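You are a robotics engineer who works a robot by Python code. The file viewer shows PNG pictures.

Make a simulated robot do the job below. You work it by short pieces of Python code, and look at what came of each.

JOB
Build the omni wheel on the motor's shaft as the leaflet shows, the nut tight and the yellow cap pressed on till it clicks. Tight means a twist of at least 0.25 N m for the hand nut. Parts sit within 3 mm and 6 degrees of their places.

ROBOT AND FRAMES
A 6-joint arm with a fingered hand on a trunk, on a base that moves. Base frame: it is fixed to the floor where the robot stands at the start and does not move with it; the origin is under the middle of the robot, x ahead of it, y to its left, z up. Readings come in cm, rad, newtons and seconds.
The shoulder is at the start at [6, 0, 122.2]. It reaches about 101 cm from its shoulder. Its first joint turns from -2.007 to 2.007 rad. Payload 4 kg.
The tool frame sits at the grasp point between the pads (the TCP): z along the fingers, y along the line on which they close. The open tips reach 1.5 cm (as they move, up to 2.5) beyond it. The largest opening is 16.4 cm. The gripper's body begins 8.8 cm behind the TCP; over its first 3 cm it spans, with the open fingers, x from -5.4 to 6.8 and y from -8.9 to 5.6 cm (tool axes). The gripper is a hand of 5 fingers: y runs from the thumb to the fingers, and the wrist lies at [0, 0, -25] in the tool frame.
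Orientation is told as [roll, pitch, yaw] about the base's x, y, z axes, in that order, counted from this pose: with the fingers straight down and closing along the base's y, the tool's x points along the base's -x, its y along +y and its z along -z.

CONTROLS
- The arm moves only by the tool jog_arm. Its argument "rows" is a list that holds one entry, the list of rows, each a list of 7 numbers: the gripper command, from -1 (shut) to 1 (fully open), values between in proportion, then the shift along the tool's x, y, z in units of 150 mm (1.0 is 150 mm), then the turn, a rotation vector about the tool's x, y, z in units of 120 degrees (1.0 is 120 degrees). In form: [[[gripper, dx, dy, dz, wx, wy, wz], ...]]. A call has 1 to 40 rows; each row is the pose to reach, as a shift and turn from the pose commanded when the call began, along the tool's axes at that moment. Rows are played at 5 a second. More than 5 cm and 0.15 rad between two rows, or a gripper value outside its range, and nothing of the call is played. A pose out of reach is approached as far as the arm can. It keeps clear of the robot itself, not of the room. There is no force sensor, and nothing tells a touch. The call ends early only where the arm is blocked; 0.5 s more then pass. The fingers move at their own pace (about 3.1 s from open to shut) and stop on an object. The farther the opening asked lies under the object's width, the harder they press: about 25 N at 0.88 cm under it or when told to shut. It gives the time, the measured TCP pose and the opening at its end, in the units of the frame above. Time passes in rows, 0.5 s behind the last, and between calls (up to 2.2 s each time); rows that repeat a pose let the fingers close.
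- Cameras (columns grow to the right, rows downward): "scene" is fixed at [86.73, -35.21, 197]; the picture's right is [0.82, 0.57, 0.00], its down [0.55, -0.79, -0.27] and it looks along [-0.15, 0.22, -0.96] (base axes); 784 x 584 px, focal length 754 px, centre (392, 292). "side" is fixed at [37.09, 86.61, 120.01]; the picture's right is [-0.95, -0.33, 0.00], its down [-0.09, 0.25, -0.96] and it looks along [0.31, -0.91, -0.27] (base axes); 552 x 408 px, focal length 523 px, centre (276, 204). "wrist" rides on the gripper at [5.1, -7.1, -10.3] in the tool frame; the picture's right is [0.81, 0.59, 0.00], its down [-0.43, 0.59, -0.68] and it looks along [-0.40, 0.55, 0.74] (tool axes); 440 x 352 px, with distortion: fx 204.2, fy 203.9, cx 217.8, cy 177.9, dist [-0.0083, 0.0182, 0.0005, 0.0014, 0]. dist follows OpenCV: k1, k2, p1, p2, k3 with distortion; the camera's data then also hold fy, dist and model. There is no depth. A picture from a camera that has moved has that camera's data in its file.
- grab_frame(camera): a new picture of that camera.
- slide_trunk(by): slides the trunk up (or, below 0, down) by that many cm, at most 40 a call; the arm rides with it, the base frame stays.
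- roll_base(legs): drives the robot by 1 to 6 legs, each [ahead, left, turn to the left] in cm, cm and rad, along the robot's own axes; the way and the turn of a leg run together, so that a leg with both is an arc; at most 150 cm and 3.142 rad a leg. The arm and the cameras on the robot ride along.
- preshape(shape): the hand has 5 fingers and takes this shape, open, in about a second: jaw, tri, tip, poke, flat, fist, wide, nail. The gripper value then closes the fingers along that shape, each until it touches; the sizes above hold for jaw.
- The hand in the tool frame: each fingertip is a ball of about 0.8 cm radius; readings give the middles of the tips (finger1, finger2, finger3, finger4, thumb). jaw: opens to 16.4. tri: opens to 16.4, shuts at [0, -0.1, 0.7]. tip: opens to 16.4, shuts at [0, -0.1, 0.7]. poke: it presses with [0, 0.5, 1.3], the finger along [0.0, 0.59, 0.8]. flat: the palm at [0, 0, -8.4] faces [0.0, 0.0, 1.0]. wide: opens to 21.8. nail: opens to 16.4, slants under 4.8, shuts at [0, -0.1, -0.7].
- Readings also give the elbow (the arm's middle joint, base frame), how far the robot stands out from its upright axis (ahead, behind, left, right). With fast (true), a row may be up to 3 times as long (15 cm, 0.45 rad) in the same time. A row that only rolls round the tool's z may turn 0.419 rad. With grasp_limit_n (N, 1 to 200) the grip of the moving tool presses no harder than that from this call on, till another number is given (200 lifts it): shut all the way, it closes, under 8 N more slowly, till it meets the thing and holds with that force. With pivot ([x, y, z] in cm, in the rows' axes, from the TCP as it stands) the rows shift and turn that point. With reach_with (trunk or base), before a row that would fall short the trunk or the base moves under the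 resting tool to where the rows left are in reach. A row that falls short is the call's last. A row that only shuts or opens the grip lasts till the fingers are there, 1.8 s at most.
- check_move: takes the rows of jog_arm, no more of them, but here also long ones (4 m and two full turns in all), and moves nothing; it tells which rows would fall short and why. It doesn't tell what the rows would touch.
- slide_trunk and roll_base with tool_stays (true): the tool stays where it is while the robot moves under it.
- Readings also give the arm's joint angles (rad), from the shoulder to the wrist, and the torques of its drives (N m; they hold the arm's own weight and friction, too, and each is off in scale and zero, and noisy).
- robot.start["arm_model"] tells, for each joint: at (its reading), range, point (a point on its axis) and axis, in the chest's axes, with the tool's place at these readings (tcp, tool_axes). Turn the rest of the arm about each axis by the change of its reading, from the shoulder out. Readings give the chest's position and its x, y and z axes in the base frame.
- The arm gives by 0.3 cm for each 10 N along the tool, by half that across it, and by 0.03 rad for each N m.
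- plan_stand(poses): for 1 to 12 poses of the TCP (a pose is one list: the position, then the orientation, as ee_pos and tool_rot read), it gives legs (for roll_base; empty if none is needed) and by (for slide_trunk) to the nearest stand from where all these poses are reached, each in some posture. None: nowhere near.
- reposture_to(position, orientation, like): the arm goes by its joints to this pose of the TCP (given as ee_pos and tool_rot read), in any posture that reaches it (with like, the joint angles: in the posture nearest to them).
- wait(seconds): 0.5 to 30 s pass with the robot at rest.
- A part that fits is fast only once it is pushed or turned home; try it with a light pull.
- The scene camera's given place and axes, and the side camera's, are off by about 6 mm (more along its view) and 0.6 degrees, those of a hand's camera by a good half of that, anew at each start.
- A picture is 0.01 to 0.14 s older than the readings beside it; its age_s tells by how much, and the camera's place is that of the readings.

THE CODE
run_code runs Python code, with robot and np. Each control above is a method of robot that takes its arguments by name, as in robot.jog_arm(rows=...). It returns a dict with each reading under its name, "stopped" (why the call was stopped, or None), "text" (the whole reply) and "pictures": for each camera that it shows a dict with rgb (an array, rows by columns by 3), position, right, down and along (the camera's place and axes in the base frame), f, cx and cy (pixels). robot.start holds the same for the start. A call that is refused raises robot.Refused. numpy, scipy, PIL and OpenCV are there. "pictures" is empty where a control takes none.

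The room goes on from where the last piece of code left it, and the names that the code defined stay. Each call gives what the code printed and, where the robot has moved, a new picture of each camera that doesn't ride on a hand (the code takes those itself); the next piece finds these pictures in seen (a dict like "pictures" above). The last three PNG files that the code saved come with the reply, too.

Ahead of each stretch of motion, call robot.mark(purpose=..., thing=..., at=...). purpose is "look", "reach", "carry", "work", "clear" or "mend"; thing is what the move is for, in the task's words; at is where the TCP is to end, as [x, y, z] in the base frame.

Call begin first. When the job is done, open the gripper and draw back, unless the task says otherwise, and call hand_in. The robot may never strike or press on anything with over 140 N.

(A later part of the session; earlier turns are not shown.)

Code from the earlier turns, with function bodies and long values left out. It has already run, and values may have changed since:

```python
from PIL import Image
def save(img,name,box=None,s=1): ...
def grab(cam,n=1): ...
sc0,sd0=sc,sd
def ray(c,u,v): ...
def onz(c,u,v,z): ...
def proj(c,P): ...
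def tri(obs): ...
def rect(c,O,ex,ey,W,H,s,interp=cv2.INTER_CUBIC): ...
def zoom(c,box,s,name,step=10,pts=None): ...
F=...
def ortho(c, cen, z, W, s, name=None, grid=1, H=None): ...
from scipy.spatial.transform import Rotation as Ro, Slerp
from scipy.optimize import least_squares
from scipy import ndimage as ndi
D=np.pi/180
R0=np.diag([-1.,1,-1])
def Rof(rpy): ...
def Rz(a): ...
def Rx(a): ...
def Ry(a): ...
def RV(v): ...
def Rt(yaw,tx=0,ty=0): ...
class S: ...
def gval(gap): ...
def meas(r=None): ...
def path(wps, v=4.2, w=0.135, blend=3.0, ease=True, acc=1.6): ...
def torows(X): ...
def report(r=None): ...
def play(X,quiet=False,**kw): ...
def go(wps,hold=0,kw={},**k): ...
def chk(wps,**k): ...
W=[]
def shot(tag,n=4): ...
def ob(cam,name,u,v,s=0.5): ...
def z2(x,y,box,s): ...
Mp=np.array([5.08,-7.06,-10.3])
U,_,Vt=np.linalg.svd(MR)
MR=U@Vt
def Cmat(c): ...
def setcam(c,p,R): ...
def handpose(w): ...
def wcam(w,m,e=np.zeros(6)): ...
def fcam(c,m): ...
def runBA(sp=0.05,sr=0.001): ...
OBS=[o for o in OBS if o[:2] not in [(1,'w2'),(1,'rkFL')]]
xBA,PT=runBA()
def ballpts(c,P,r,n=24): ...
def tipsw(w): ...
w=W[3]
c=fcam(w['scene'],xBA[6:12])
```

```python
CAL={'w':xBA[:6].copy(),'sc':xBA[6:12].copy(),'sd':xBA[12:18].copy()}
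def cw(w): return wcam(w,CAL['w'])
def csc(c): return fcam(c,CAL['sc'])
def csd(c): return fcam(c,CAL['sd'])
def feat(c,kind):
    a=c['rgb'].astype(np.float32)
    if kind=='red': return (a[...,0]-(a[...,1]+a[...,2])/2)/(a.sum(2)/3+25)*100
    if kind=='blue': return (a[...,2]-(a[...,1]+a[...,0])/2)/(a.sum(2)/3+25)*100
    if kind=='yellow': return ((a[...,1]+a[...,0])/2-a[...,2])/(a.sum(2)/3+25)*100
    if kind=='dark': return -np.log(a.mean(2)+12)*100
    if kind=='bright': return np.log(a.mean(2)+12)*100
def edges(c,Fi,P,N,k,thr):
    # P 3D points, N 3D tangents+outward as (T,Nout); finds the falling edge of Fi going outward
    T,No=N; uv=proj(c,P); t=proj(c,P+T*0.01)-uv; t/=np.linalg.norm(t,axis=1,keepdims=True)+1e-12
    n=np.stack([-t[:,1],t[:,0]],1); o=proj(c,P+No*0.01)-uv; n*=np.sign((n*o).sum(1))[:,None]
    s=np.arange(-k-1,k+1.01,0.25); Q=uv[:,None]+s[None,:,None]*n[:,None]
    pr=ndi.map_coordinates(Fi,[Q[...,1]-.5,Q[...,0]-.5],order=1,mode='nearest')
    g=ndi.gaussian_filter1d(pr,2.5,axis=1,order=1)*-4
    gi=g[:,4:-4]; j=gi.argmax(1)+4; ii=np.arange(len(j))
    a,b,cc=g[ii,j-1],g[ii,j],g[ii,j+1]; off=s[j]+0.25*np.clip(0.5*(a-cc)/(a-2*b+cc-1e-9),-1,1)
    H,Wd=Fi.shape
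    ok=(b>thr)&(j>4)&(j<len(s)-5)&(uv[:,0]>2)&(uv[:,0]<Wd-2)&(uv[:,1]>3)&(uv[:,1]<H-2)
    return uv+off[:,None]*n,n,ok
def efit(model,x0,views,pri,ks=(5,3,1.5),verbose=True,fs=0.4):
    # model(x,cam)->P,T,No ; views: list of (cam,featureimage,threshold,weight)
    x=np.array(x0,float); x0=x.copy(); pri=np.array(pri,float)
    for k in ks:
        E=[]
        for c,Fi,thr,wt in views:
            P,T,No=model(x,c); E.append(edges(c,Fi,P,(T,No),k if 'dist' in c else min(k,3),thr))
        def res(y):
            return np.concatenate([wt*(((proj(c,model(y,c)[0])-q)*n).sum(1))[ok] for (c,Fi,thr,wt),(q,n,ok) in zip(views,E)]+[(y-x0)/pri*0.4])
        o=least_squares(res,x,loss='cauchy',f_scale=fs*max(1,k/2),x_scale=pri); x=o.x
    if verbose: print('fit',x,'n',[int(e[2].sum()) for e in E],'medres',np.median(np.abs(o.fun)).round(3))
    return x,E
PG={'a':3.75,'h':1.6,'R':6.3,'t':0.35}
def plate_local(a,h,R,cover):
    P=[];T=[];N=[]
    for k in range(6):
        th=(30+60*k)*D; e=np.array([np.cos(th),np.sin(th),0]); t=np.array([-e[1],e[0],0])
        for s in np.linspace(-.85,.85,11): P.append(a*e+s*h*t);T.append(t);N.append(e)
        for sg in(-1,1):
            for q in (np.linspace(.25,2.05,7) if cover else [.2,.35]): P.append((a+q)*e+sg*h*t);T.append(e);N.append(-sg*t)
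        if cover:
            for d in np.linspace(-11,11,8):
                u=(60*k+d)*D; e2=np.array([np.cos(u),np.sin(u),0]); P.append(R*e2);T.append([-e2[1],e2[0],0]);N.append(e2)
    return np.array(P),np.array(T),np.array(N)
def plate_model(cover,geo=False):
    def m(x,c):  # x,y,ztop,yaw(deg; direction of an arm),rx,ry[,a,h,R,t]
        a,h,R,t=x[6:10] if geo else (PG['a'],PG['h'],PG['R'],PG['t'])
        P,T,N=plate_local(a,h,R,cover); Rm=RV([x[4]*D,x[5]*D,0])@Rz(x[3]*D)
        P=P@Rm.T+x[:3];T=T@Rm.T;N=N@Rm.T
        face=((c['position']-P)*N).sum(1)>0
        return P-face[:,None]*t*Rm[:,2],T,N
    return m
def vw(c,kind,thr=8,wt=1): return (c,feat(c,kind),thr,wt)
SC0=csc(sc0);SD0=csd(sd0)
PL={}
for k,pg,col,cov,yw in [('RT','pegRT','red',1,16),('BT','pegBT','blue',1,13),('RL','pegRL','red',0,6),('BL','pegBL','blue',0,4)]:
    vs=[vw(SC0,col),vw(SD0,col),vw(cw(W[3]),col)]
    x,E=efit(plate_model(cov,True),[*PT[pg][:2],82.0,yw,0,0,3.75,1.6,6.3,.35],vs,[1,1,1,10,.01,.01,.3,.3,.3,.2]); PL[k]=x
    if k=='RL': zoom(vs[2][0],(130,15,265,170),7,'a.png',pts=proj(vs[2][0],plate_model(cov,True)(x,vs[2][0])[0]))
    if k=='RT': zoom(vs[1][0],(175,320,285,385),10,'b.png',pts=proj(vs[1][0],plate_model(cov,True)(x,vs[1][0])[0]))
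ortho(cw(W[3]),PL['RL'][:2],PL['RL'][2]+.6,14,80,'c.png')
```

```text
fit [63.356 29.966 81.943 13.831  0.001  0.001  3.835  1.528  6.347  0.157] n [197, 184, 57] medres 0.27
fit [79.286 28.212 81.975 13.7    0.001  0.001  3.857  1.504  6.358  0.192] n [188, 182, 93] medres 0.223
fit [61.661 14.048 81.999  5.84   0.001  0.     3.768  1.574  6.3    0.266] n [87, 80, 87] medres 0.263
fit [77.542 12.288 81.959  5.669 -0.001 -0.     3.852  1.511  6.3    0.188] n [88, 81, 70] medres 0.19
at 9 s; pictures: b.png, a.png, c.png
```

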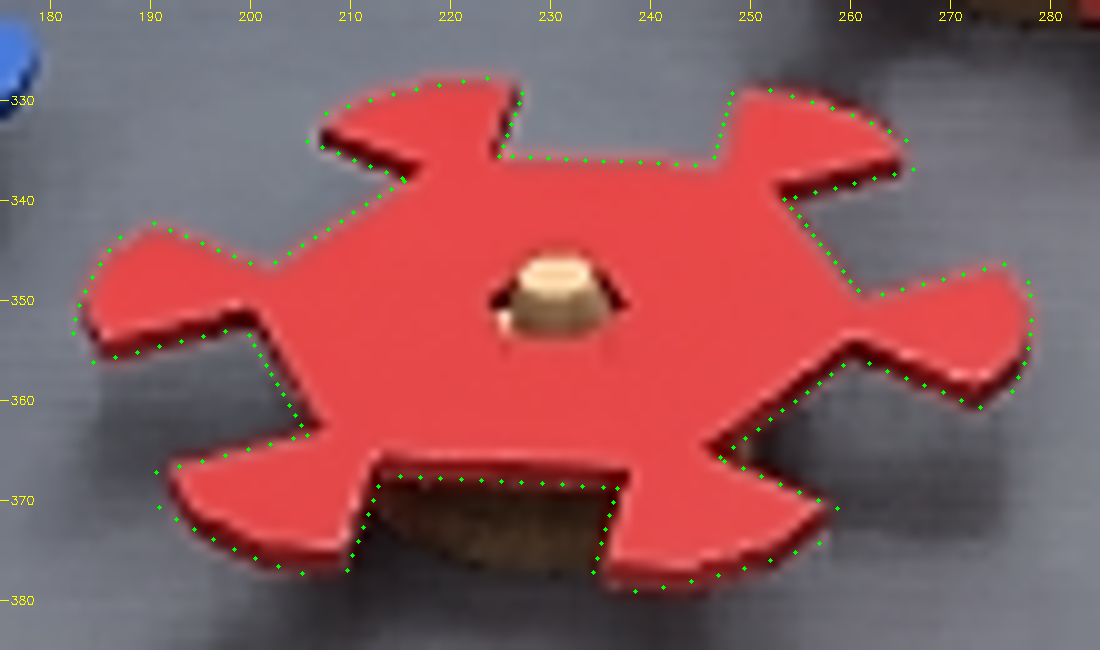

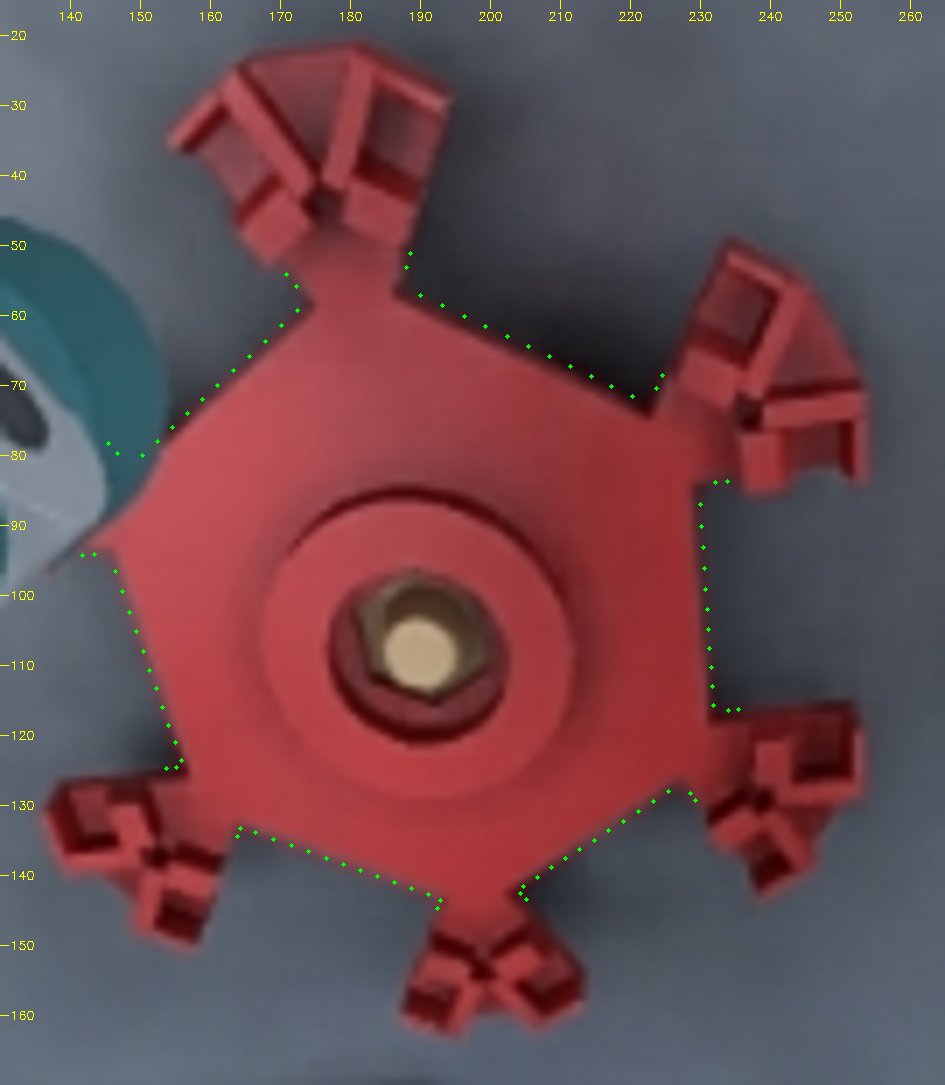

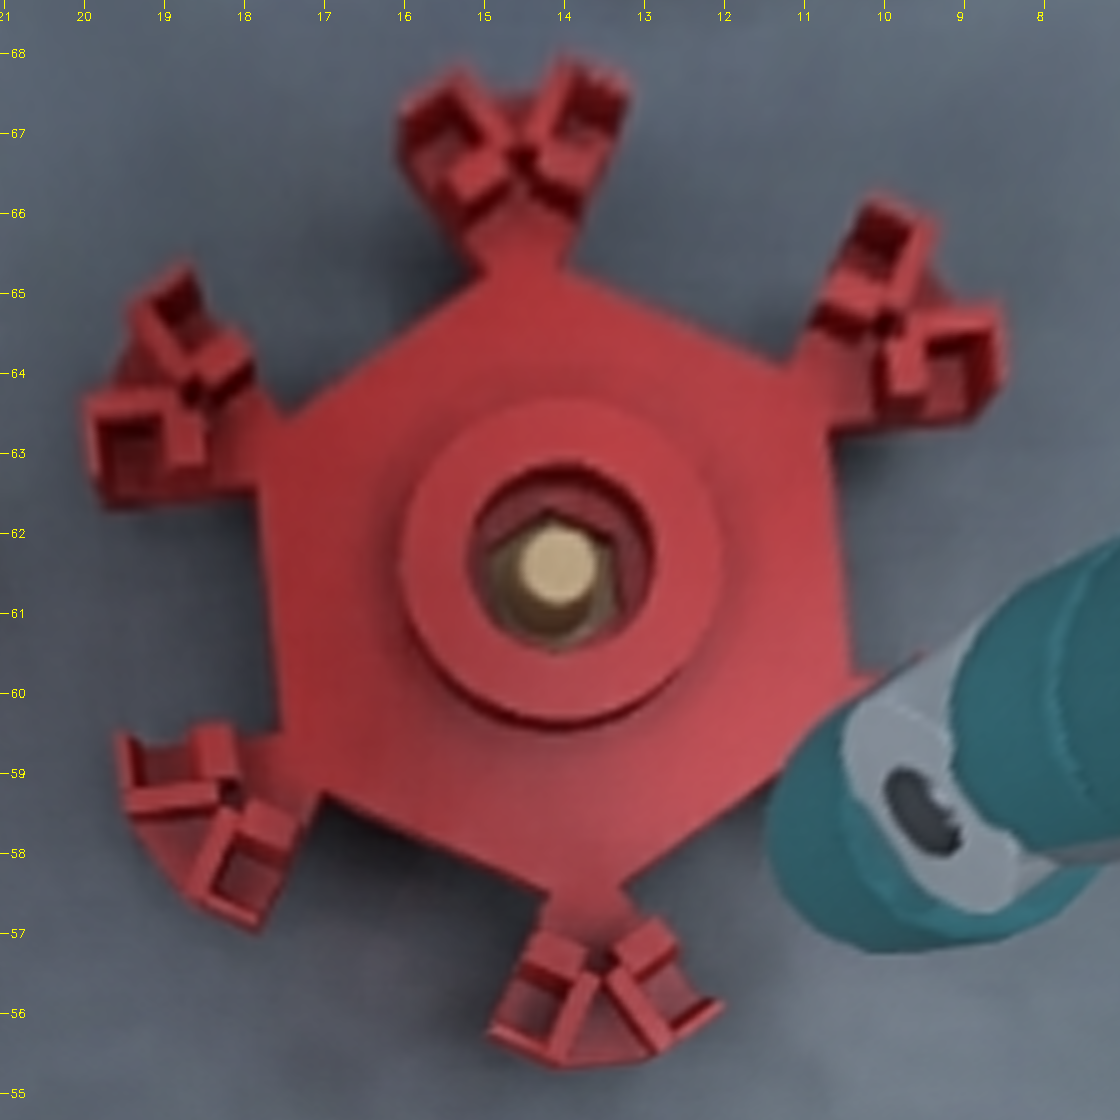

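```python
def feat(c,kind):
    a=c['rgb'].astype(np.float32)
    if kind=='red': return (a[...,0]-(a[...,1]+a[...,2])/2)
    if kind=='blue': return (a[...,2]-(a[...,1]+a[...,0])/2)
    if kind=='yellow': return ((a[...,1]+a[...,0])/2-a[...,2])
    if kind=='dark': return -a.mean(2)
    if kind=='bright': return a.mean(2)
PG.update(a=3.72,h=1.62,R=6.25,t=0.3)
def u2(a): return np.array([np.cos(a*D),np.sin(a*D),0])
tp=np.array([61.66,14.05,82.45])+1.38*u2(35.84)
go([(tp+[0,0,3.5],(-54.2,0,0),gval(12)),(tp,(-54.2,0,0),gval(12),1.5)],blend=1.5)
w=shot('p4'); print(handpose(w)[0]-S.p, Ro.from_matrix(handpose(w)[1]@Rt(*S.o).T).as_rotvec()/D)
c=cw(w); x,E=efit(plate_model(0,True),[*PL['RL'][:6],3.72,1.62,6.25,.3],[vw(c,'red')],[1,1,1,10,.01,.01,.01,.3,.3,.01])
zoom(c,(0,0,440,352),3,'a.png',50,pts=np.vstack([proj(c,plate_model(0,True)(x,c)[0])]+[ballpts(c,P,.8) for P in tipsw(w)]))
c=csd(w['side']); zoom(c,(220,250,340,340),10,'b.png',pts=[ballpts(c,P,.8) for P in tipsw(w)])
```

```text
t 10.7 pos [62.87 14.86 82.47] err [0.091 0.002 0.02 ] roterr(deg) [-0.3   -0.074 -0.231] gap 11.96 stopped None
[0.267 0.076 0.049] [-0.195  0.009 -0.267]
fit [61.794 13.903 82.003  5.623  0.     0.     3.72   1.639  6.25   0.3  ] n [87] medres 0.096
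at 11 s; pictures: scene, side, a.png, b.png
```

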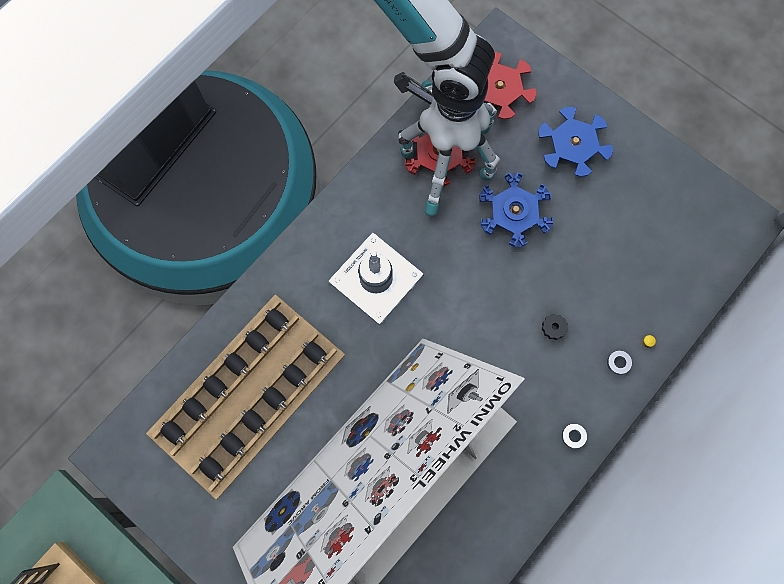

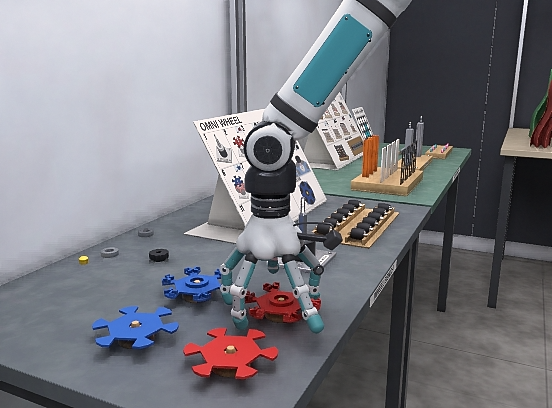

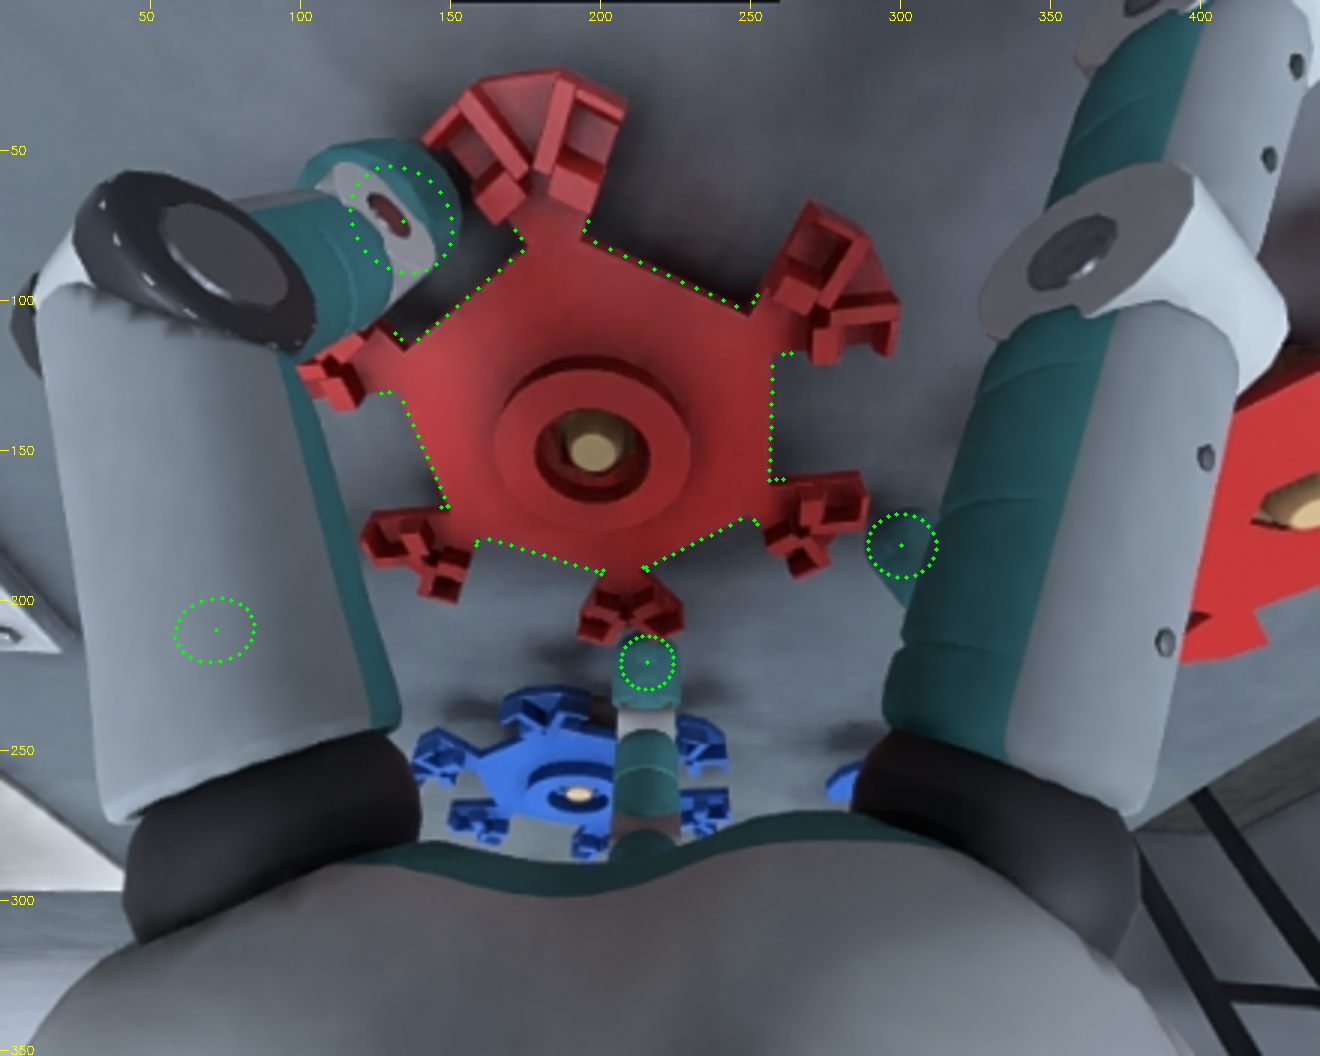

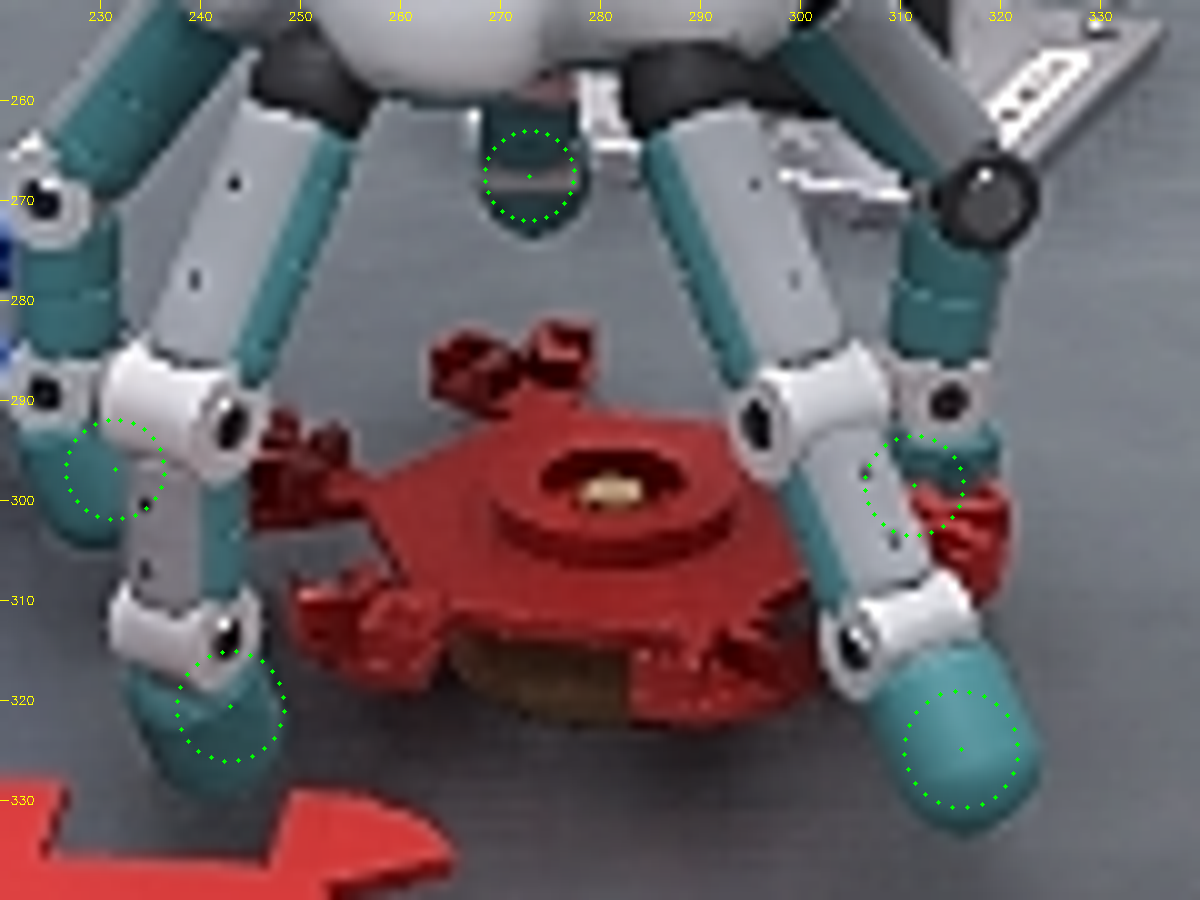

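```python
def grip(gap,n=1,limit=None,dp=(0,0,0)):
    X=np.array([np.r_[S.p+np.array(dp),S.o,gval(gap)]]*n)
    kw={'grasp_limit_n':limit} if limit else {}
    r=play(X,**kw); print(np.array(r['fingertips']).round(2).tolist()); return r
def inhand(w,x):
    p,R=handpose(w); Rm=RV([x[4]*D,x[5]*D,0])@Rz(x[3]*D)
    Rl=R.T@Rm; n=Rl[:,2]
    hy=Ro.from_matrix(R@R0.T).as_euler('xyz')[2]/D
    return R.T@(x[:3]-p), x[3]-hy, np.arcsin(n[:2])/D
print(inhand(w,x))
grip(9.2,2,12,dp=(-.1,-.15,0))
w=shot('p5'); c=cw(w)
x,E=efit(plate_model(0),x[:6],[vw(c,'red')],[1,1,1,10,3,3]); print(inhand(w,x))
zoom(c,(0,0,440,352),3,'a.png',50,pts=np.vstack([proj(c,plate_model(0)(x,c)[0])]+[ballpts(c,P,.8) for P in tipsw(w)]))
```

```text
(array([-0.11 , -1.617,  0.5  ]), np.float64(60.089744001484526), array([-0.154, -0.121]))
t 11.5 pos [62.7  14.8  82.53] err [0.021 0.092 0.08 ] roterr(deg) [-0.3   -0.074 -0.231] gap 10.02 stopped None
[[10.96, -3.62, -0.81], [3.37, 4.68, 0.67], [-3.42, 4.71, 0.59], [-10.86, -3.48, -0.74], [-0.05, -5.7, 0.71]]
fit [61.777 14.187 81.953  5.693 -0.264  0.303] n [84] medres 0.118
(array([-0.039, -1.251,  0.475]), np.float64(60.08921263674965), array([-0.085,  0.273]))
at 11 s; pictures: scene, side, a.png
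```

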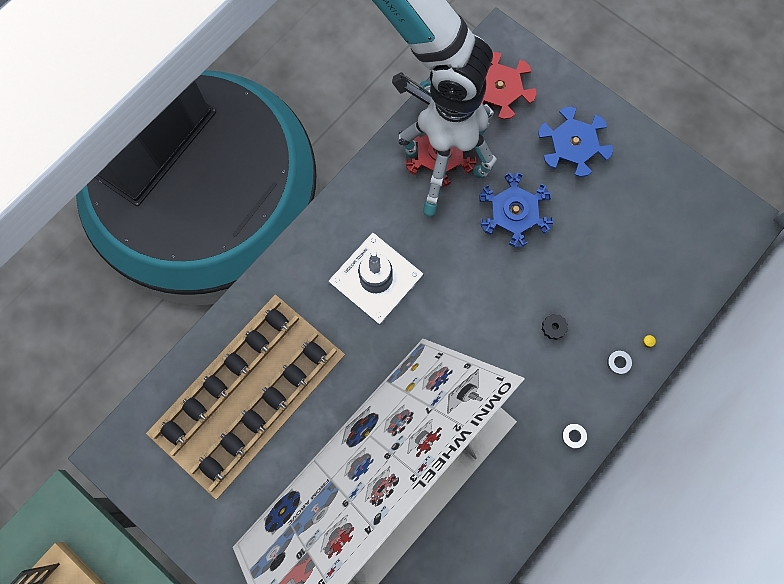

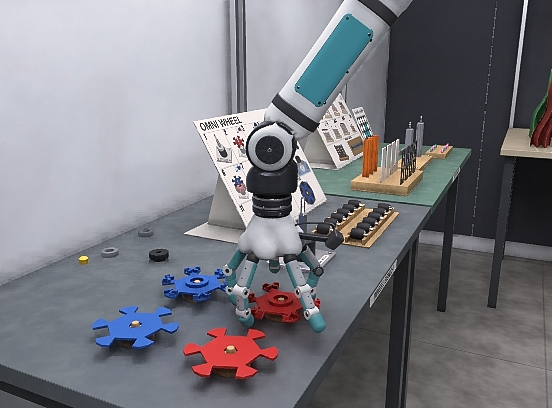

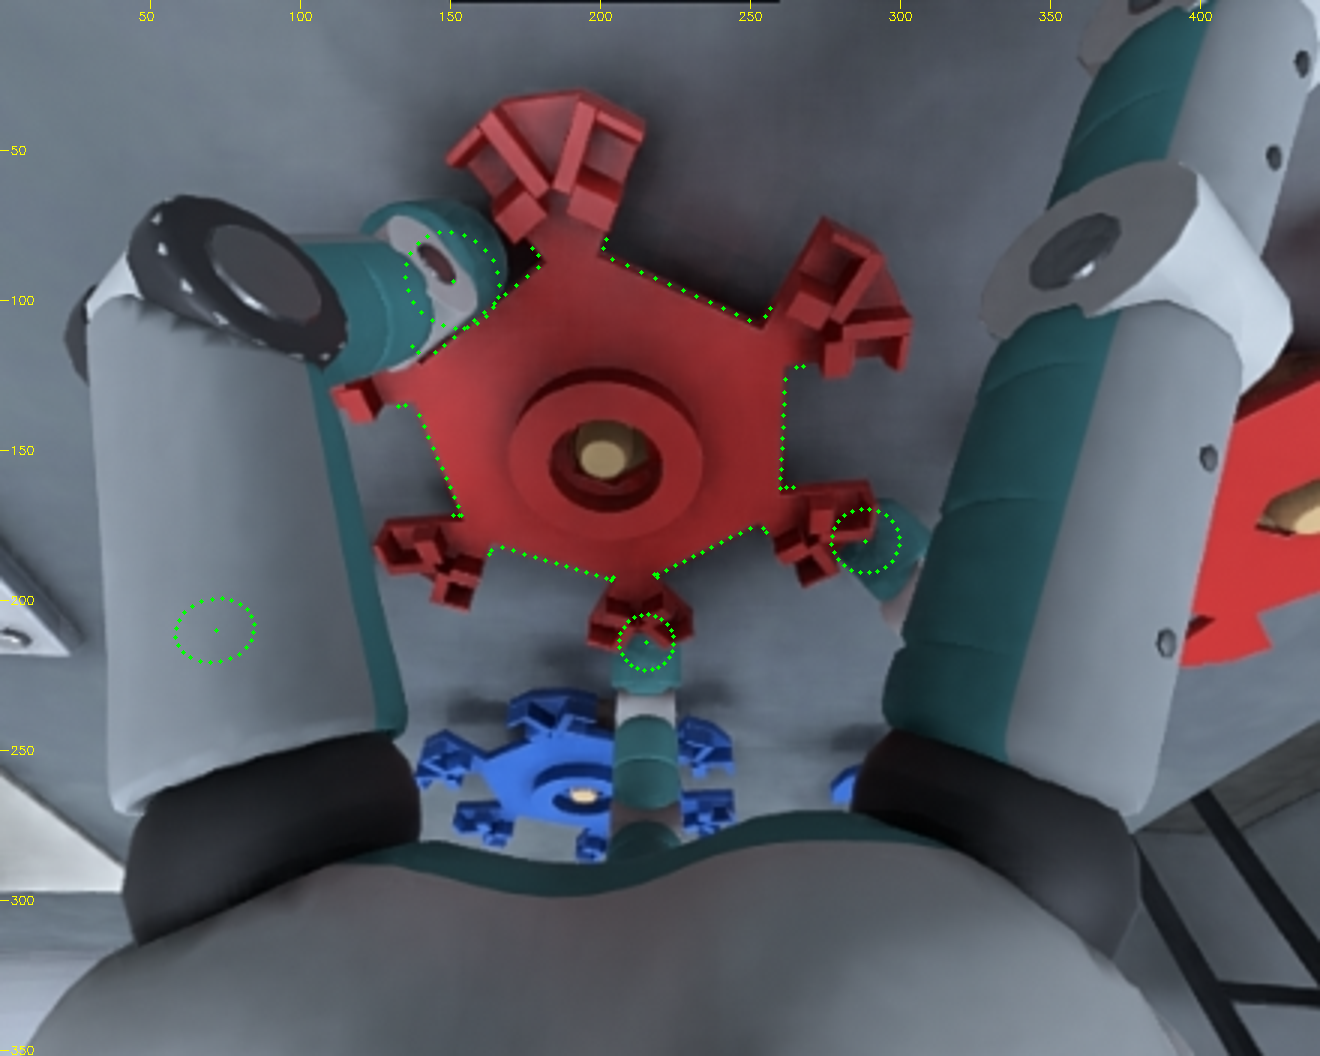

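```python
def circ(cen,r,n=36,a0=0):
    t=np.linspace(0,2*np.pi,n,endpoint=False)+a0*D; e=np.stack([np.cos(t),np.sin(t),0*t],1)
    return np.array(cen)+r*e, np.stack([-e[:,1],e[:,0],0*t],1), e
MC=np.mean([PT[k] for k in ['mA','mB','mC','mD']],0); print(MC,PT['top'])
def hexpts(cen,rc,yaw,n=4):
    C=circ(cen,rc,6,yaw)[0]
    return np.vstack([C[i]+(C[(i+1)%6]-C[i])*t for i in range(6) for t in np.arange(n)/n])
pts=np.vstack([circ([65.04,-9.54,85.65],2.2)[0],hexpts([65.04,-9.54,85.65],.87,-6.1),hexpts([65.04,-9.54,89.4],.87,-6.1),circ([65.04,-9.54,93],.45,12)[0]])
c=cw(W[2]); a=zoom(c,(185,110,240,195),12,None,pts=proj(c,pts)); b=zoom(c,(185,110,240,195),12,None)
Image.fromarray(np.hstack([a,b])).save('a.png')
a=zoom(SD0,(285,190,322,250),17,None,pts=proj(SD0,pts)); b=zoom(SD0,(285,190,322,250),17,None)
Image.fromarray(np.hstack([a,b])).save('b.png')
ortho(c,(65.04,-9.54),85.65,6,150,'c.png')
```

```text
[65.044 -9.538 80.461] [65.043 -9.537 93.004]
at 11 s; pictures: a.png, b.png, c.png
```

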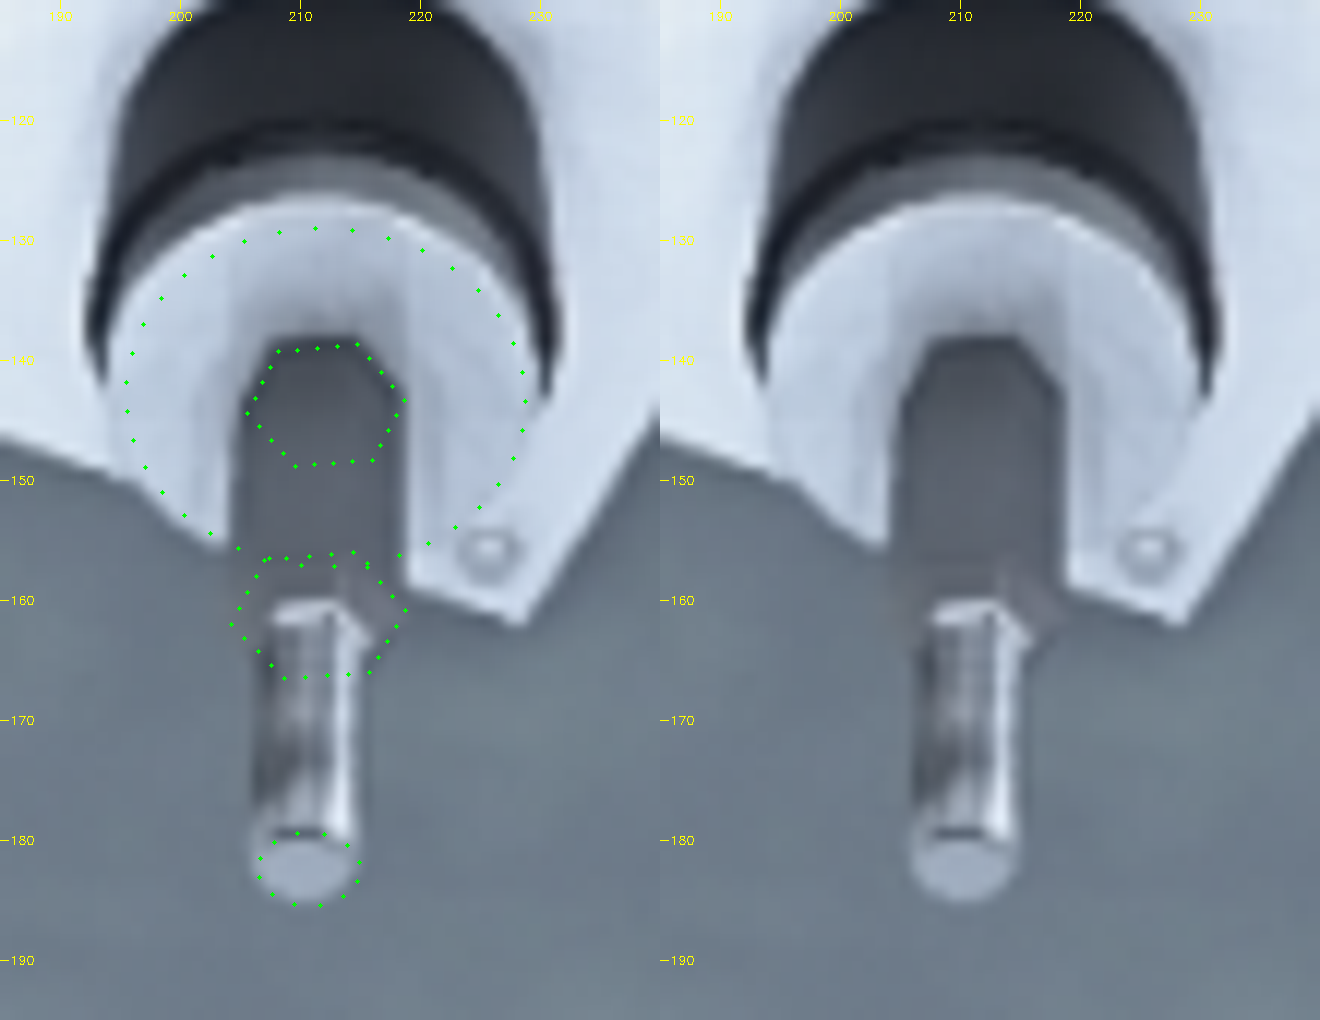

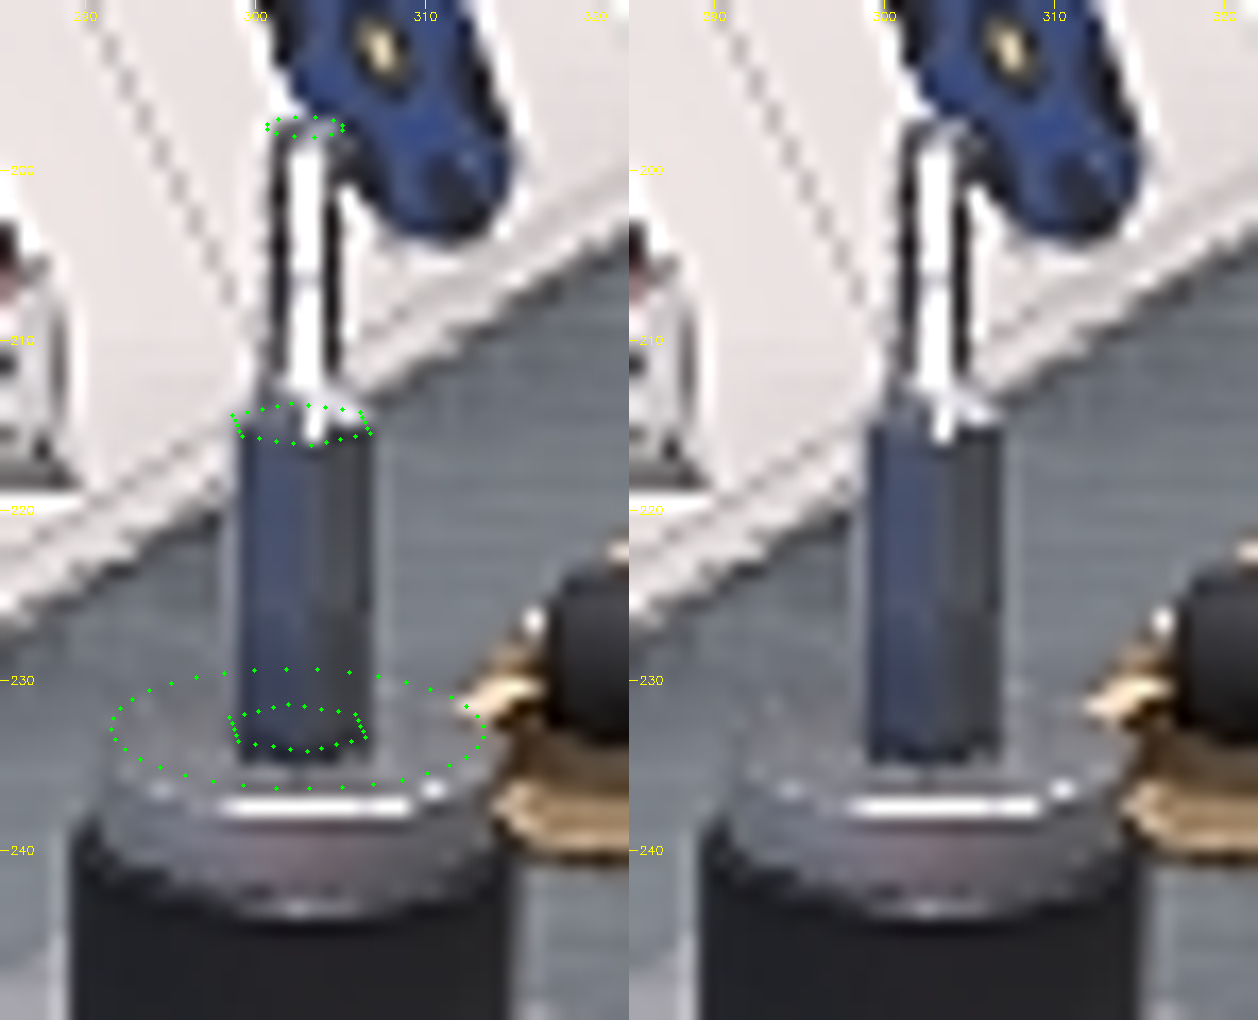

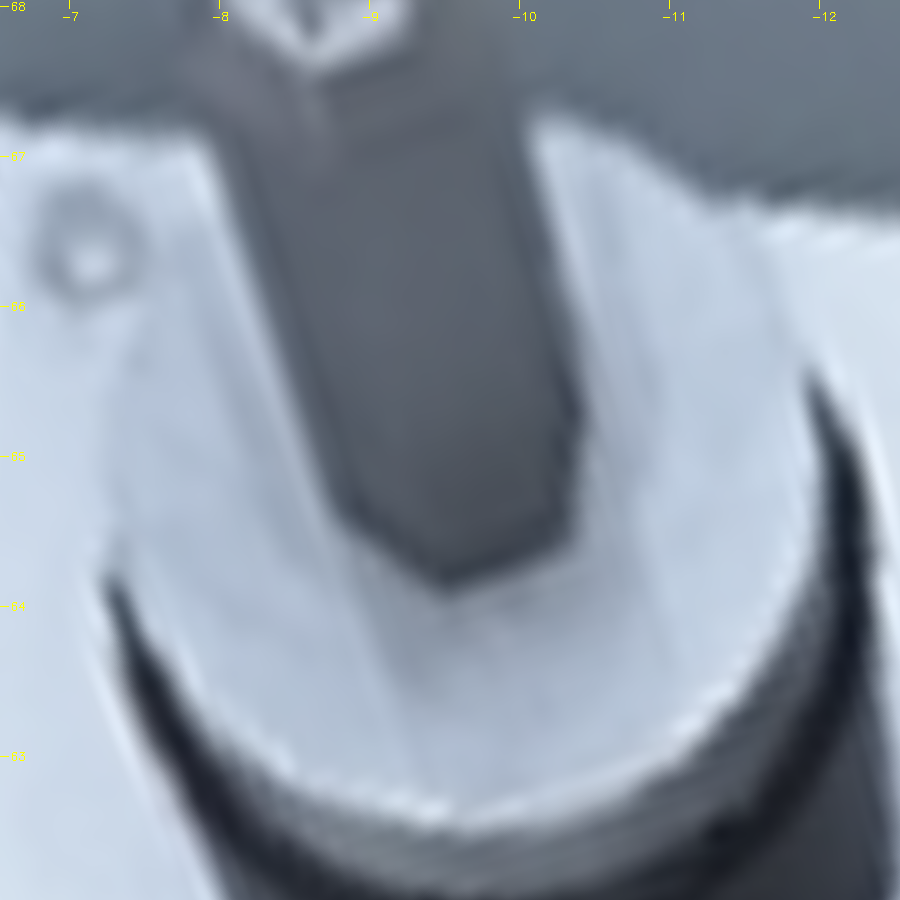

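```python
SH=np.array([65.04,-9.54,0]); HEX=-6.1
yw=HEX-60.09
tp=SH-Rt(yw)@np.array([-.04,-1.25,0]); print(tp)
robot.mark(purpose='carry',thing='red cradle plate',at=[tp[0],tp[1],86.3])
g=S.g
go([(S.p+[0,0,2.5],S.o,g,1.5),((63.3,10,96.5),(-57,0,0),g),(tp+[0,0,96.5],(yw,0,0),g),(tp+[0,0,94.5],(yw,0,0),g,1.5)],blend=2.5)
w=shot('p6'); c=cw(w); p,R=handpose(w); print(p-S.p)
x,E=efit(plate_model(0),[*(p+R@[-.04,-1.25,.475]),HEX,0,0],[vw(c,'red')],[1,1,1,10,3,3]); print(inhand(w,x))
zoom(c,(0,0,440,352),3,'a.png',50,pts=np.vstack([proj(c,plate_model(0)(x,c)[0]),proj(c,np.array([PT[k] for k in ['mA','mB','mC','mD','sA','sB','sC','sD','top']]))]))
c=csd(w['side']); zoom(c,(255,160,355,275),10,'b.png')
```

```text
[66.167 -8.999  0.   ]
t 14.2 pos [66.25 -8.85 94.54] err [0.083 0.149 0.04 ] roterr(deg) [-0.023  0.052 -0.216] gap 9.18 stopped None
[ 0.054  0.226 -0.052]
fit [65.162 -9.392 94.092 -6.557 -0.045 -0.046] n [3] medres 0.006
(array([-0.144, -1.219,  0.355]), np.float64(59.85362534586133), array([ 0.171, -0.043]))
at 14 s; pictures: scene, side, a.png, b.png
```

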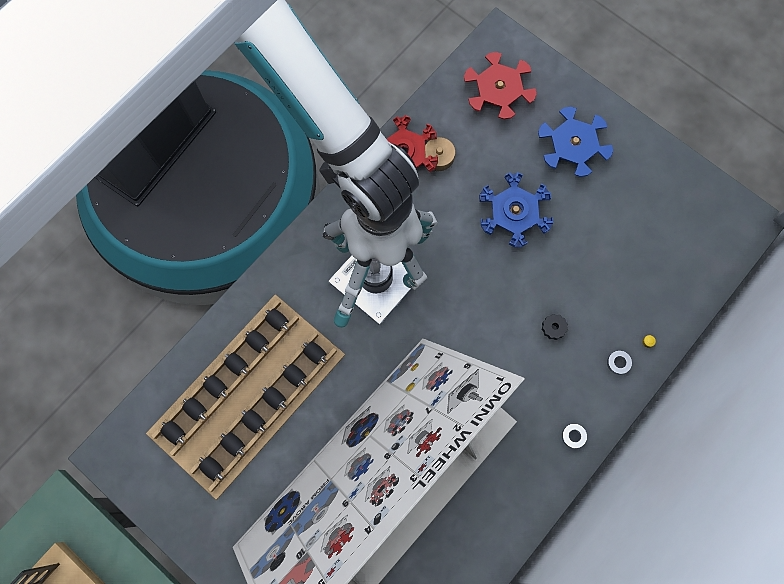

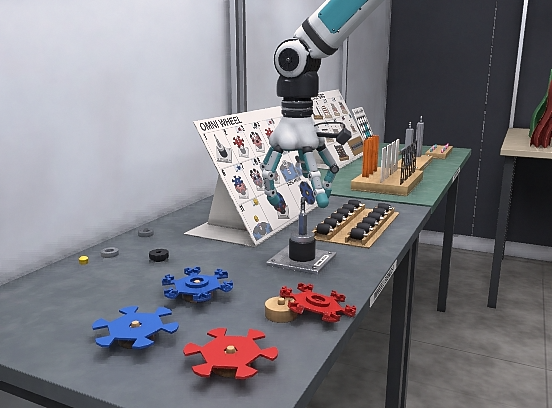

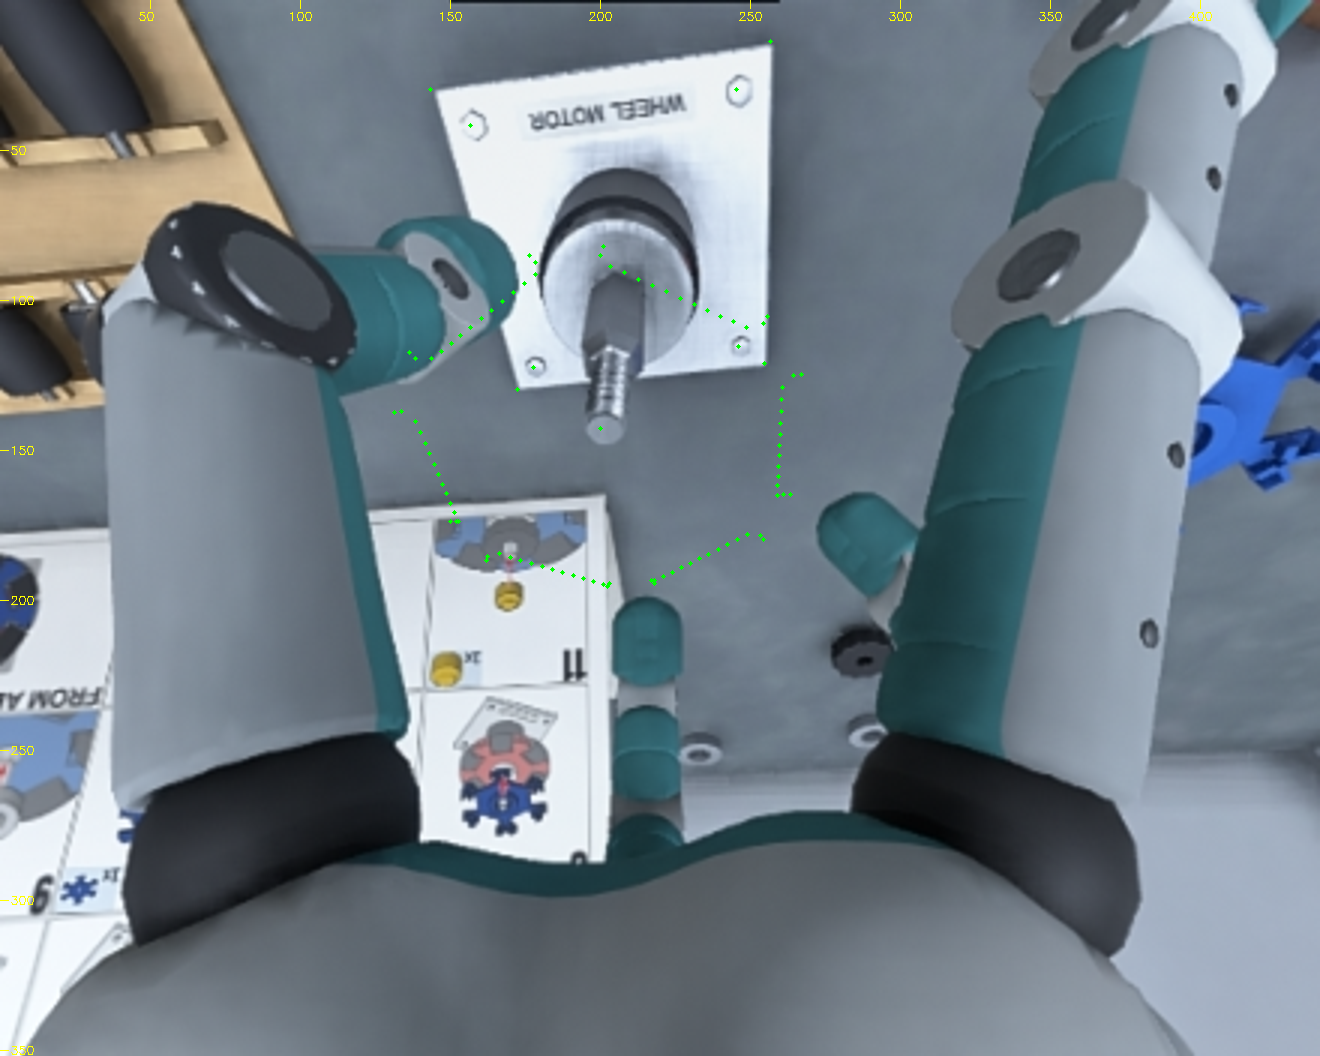

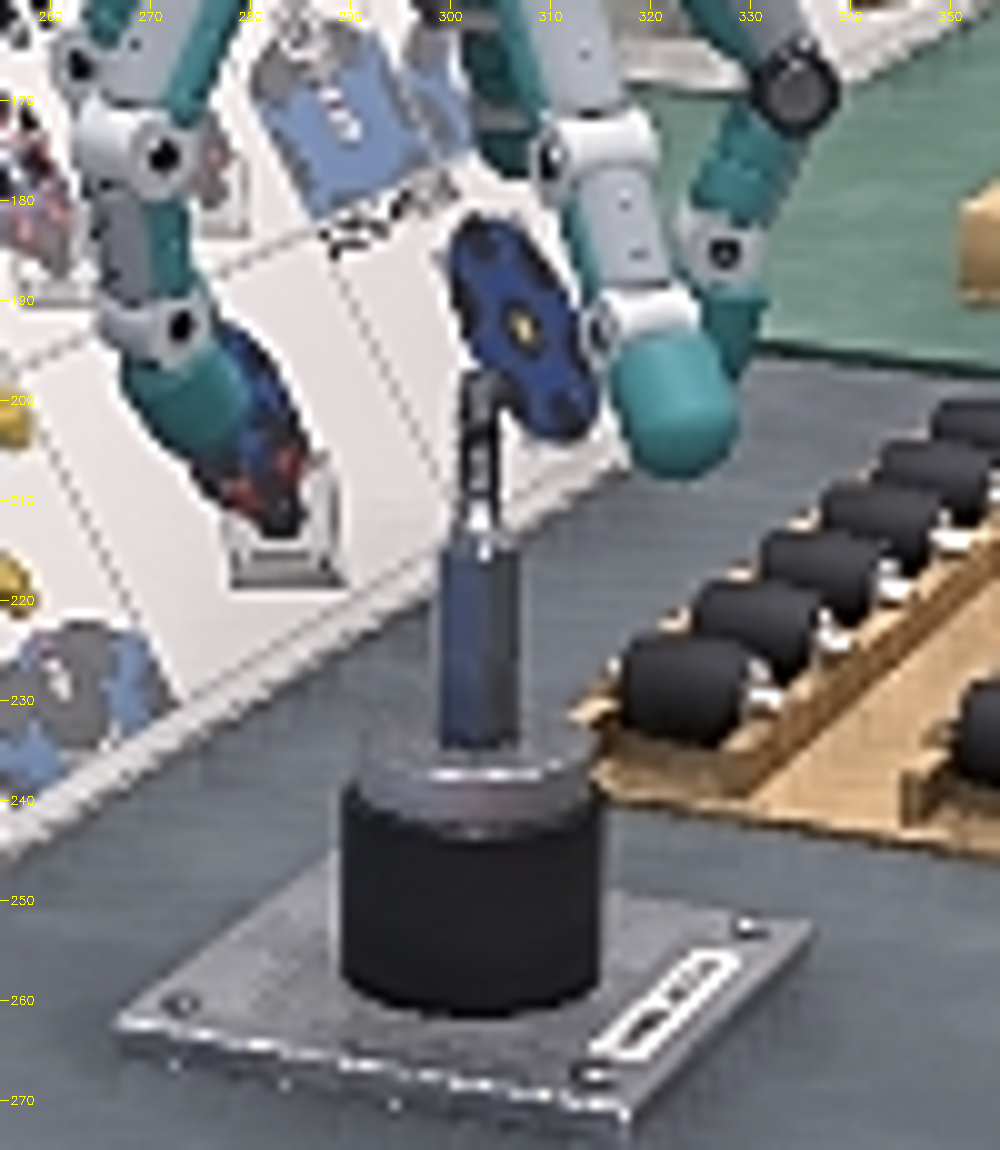

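```python
c1=csc(grab('scene',4)); c2=csd(grab('side',4))
zoom(c1,(370,100,470,190),11,'a.png'); zoom(c2,(255,270,370,335),11,'b.png')
print(tri([(c1,408,149),(c2,318,298)]))
for l in S.log[-3:]: print(l[3]['fingertips'],l[3]['joint torques'],l[3]['time_s'])
print(S.r['text'])
```

```text
(array([56.689, 11.21 , 82.06 ]), [array([-2.3, -0.8]), array([-2.5,  0.3])])
[[11.01, -3.53, -0.8], [4.04, 5.45, 0.74], [-4.0, 5.54, 0.59], [-10.86, -3.48, -0.74], [0.0, -6.87, 0.75]] [-1.02, -24.73, 1.49, -6.36, 0.06, -0.12, -0.05] 10.7
[[10.96, -3.62, -0.81], [3.37, 4.68, 0.67], [-3.42, 4.71, 0.59], [-10.86, -3.48, -0.74], [-0.05, -5.7, 0.71]] [-0.75, -23.75, 1.51, -6.81, 0.05, 0.05, -0.06] 11.5
[[10.65, -3.5, -0.47], [3.26, 4.26, 0.72], [-3.11, 4.29, 0.76], [-11.09, -3.57, -1.02], [-0.03, -5.37, 0.69]] [-0.91, -23.61, 1.38, -8.13, 0.07, 0.12, -0.09] 14.2
time_s: 14.2
ee_pos: [66.25, -8.85, 94.54]
tool_rot: [-0.001, 0.0, -1.159]
finger_gap: 9.18
shape: tip
fingertips: [[10.65, -3.5, -0.47], [3.26, 4.26, 0.72], [-3.11, 4.29, 0.76], [-11.09, -3.57, -1.02], [-0.03, -5.37, 0.69]]
joint angles: [0.148, 0.803, 0.0, 1.504, 0.002, 0.833, -0.562]
joint torques: [-0.91, -23.61, 1.38, -8.13, 0.07, 0.12, -0.09]
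elbow: [33.86, -4.17, 143.78]
joints allow a turn about the tool's z of: [3.491, -2.443]
trunk travel left (down, up): [-75.0, 24.0]
robot x, y, heading: [-0.5, 0.02, 0.0]
stands out: [74.7, 30.8, 30.8, 30.8]
chest position: [0.32, 0.04, 122.15]
chest axes: [[1.0, 0.0, -0.002], [0.0, 1.0, -0.0005], [0.002, 0.0005, 1.0]]
at 14 s; pictures: a.png, b.png
```

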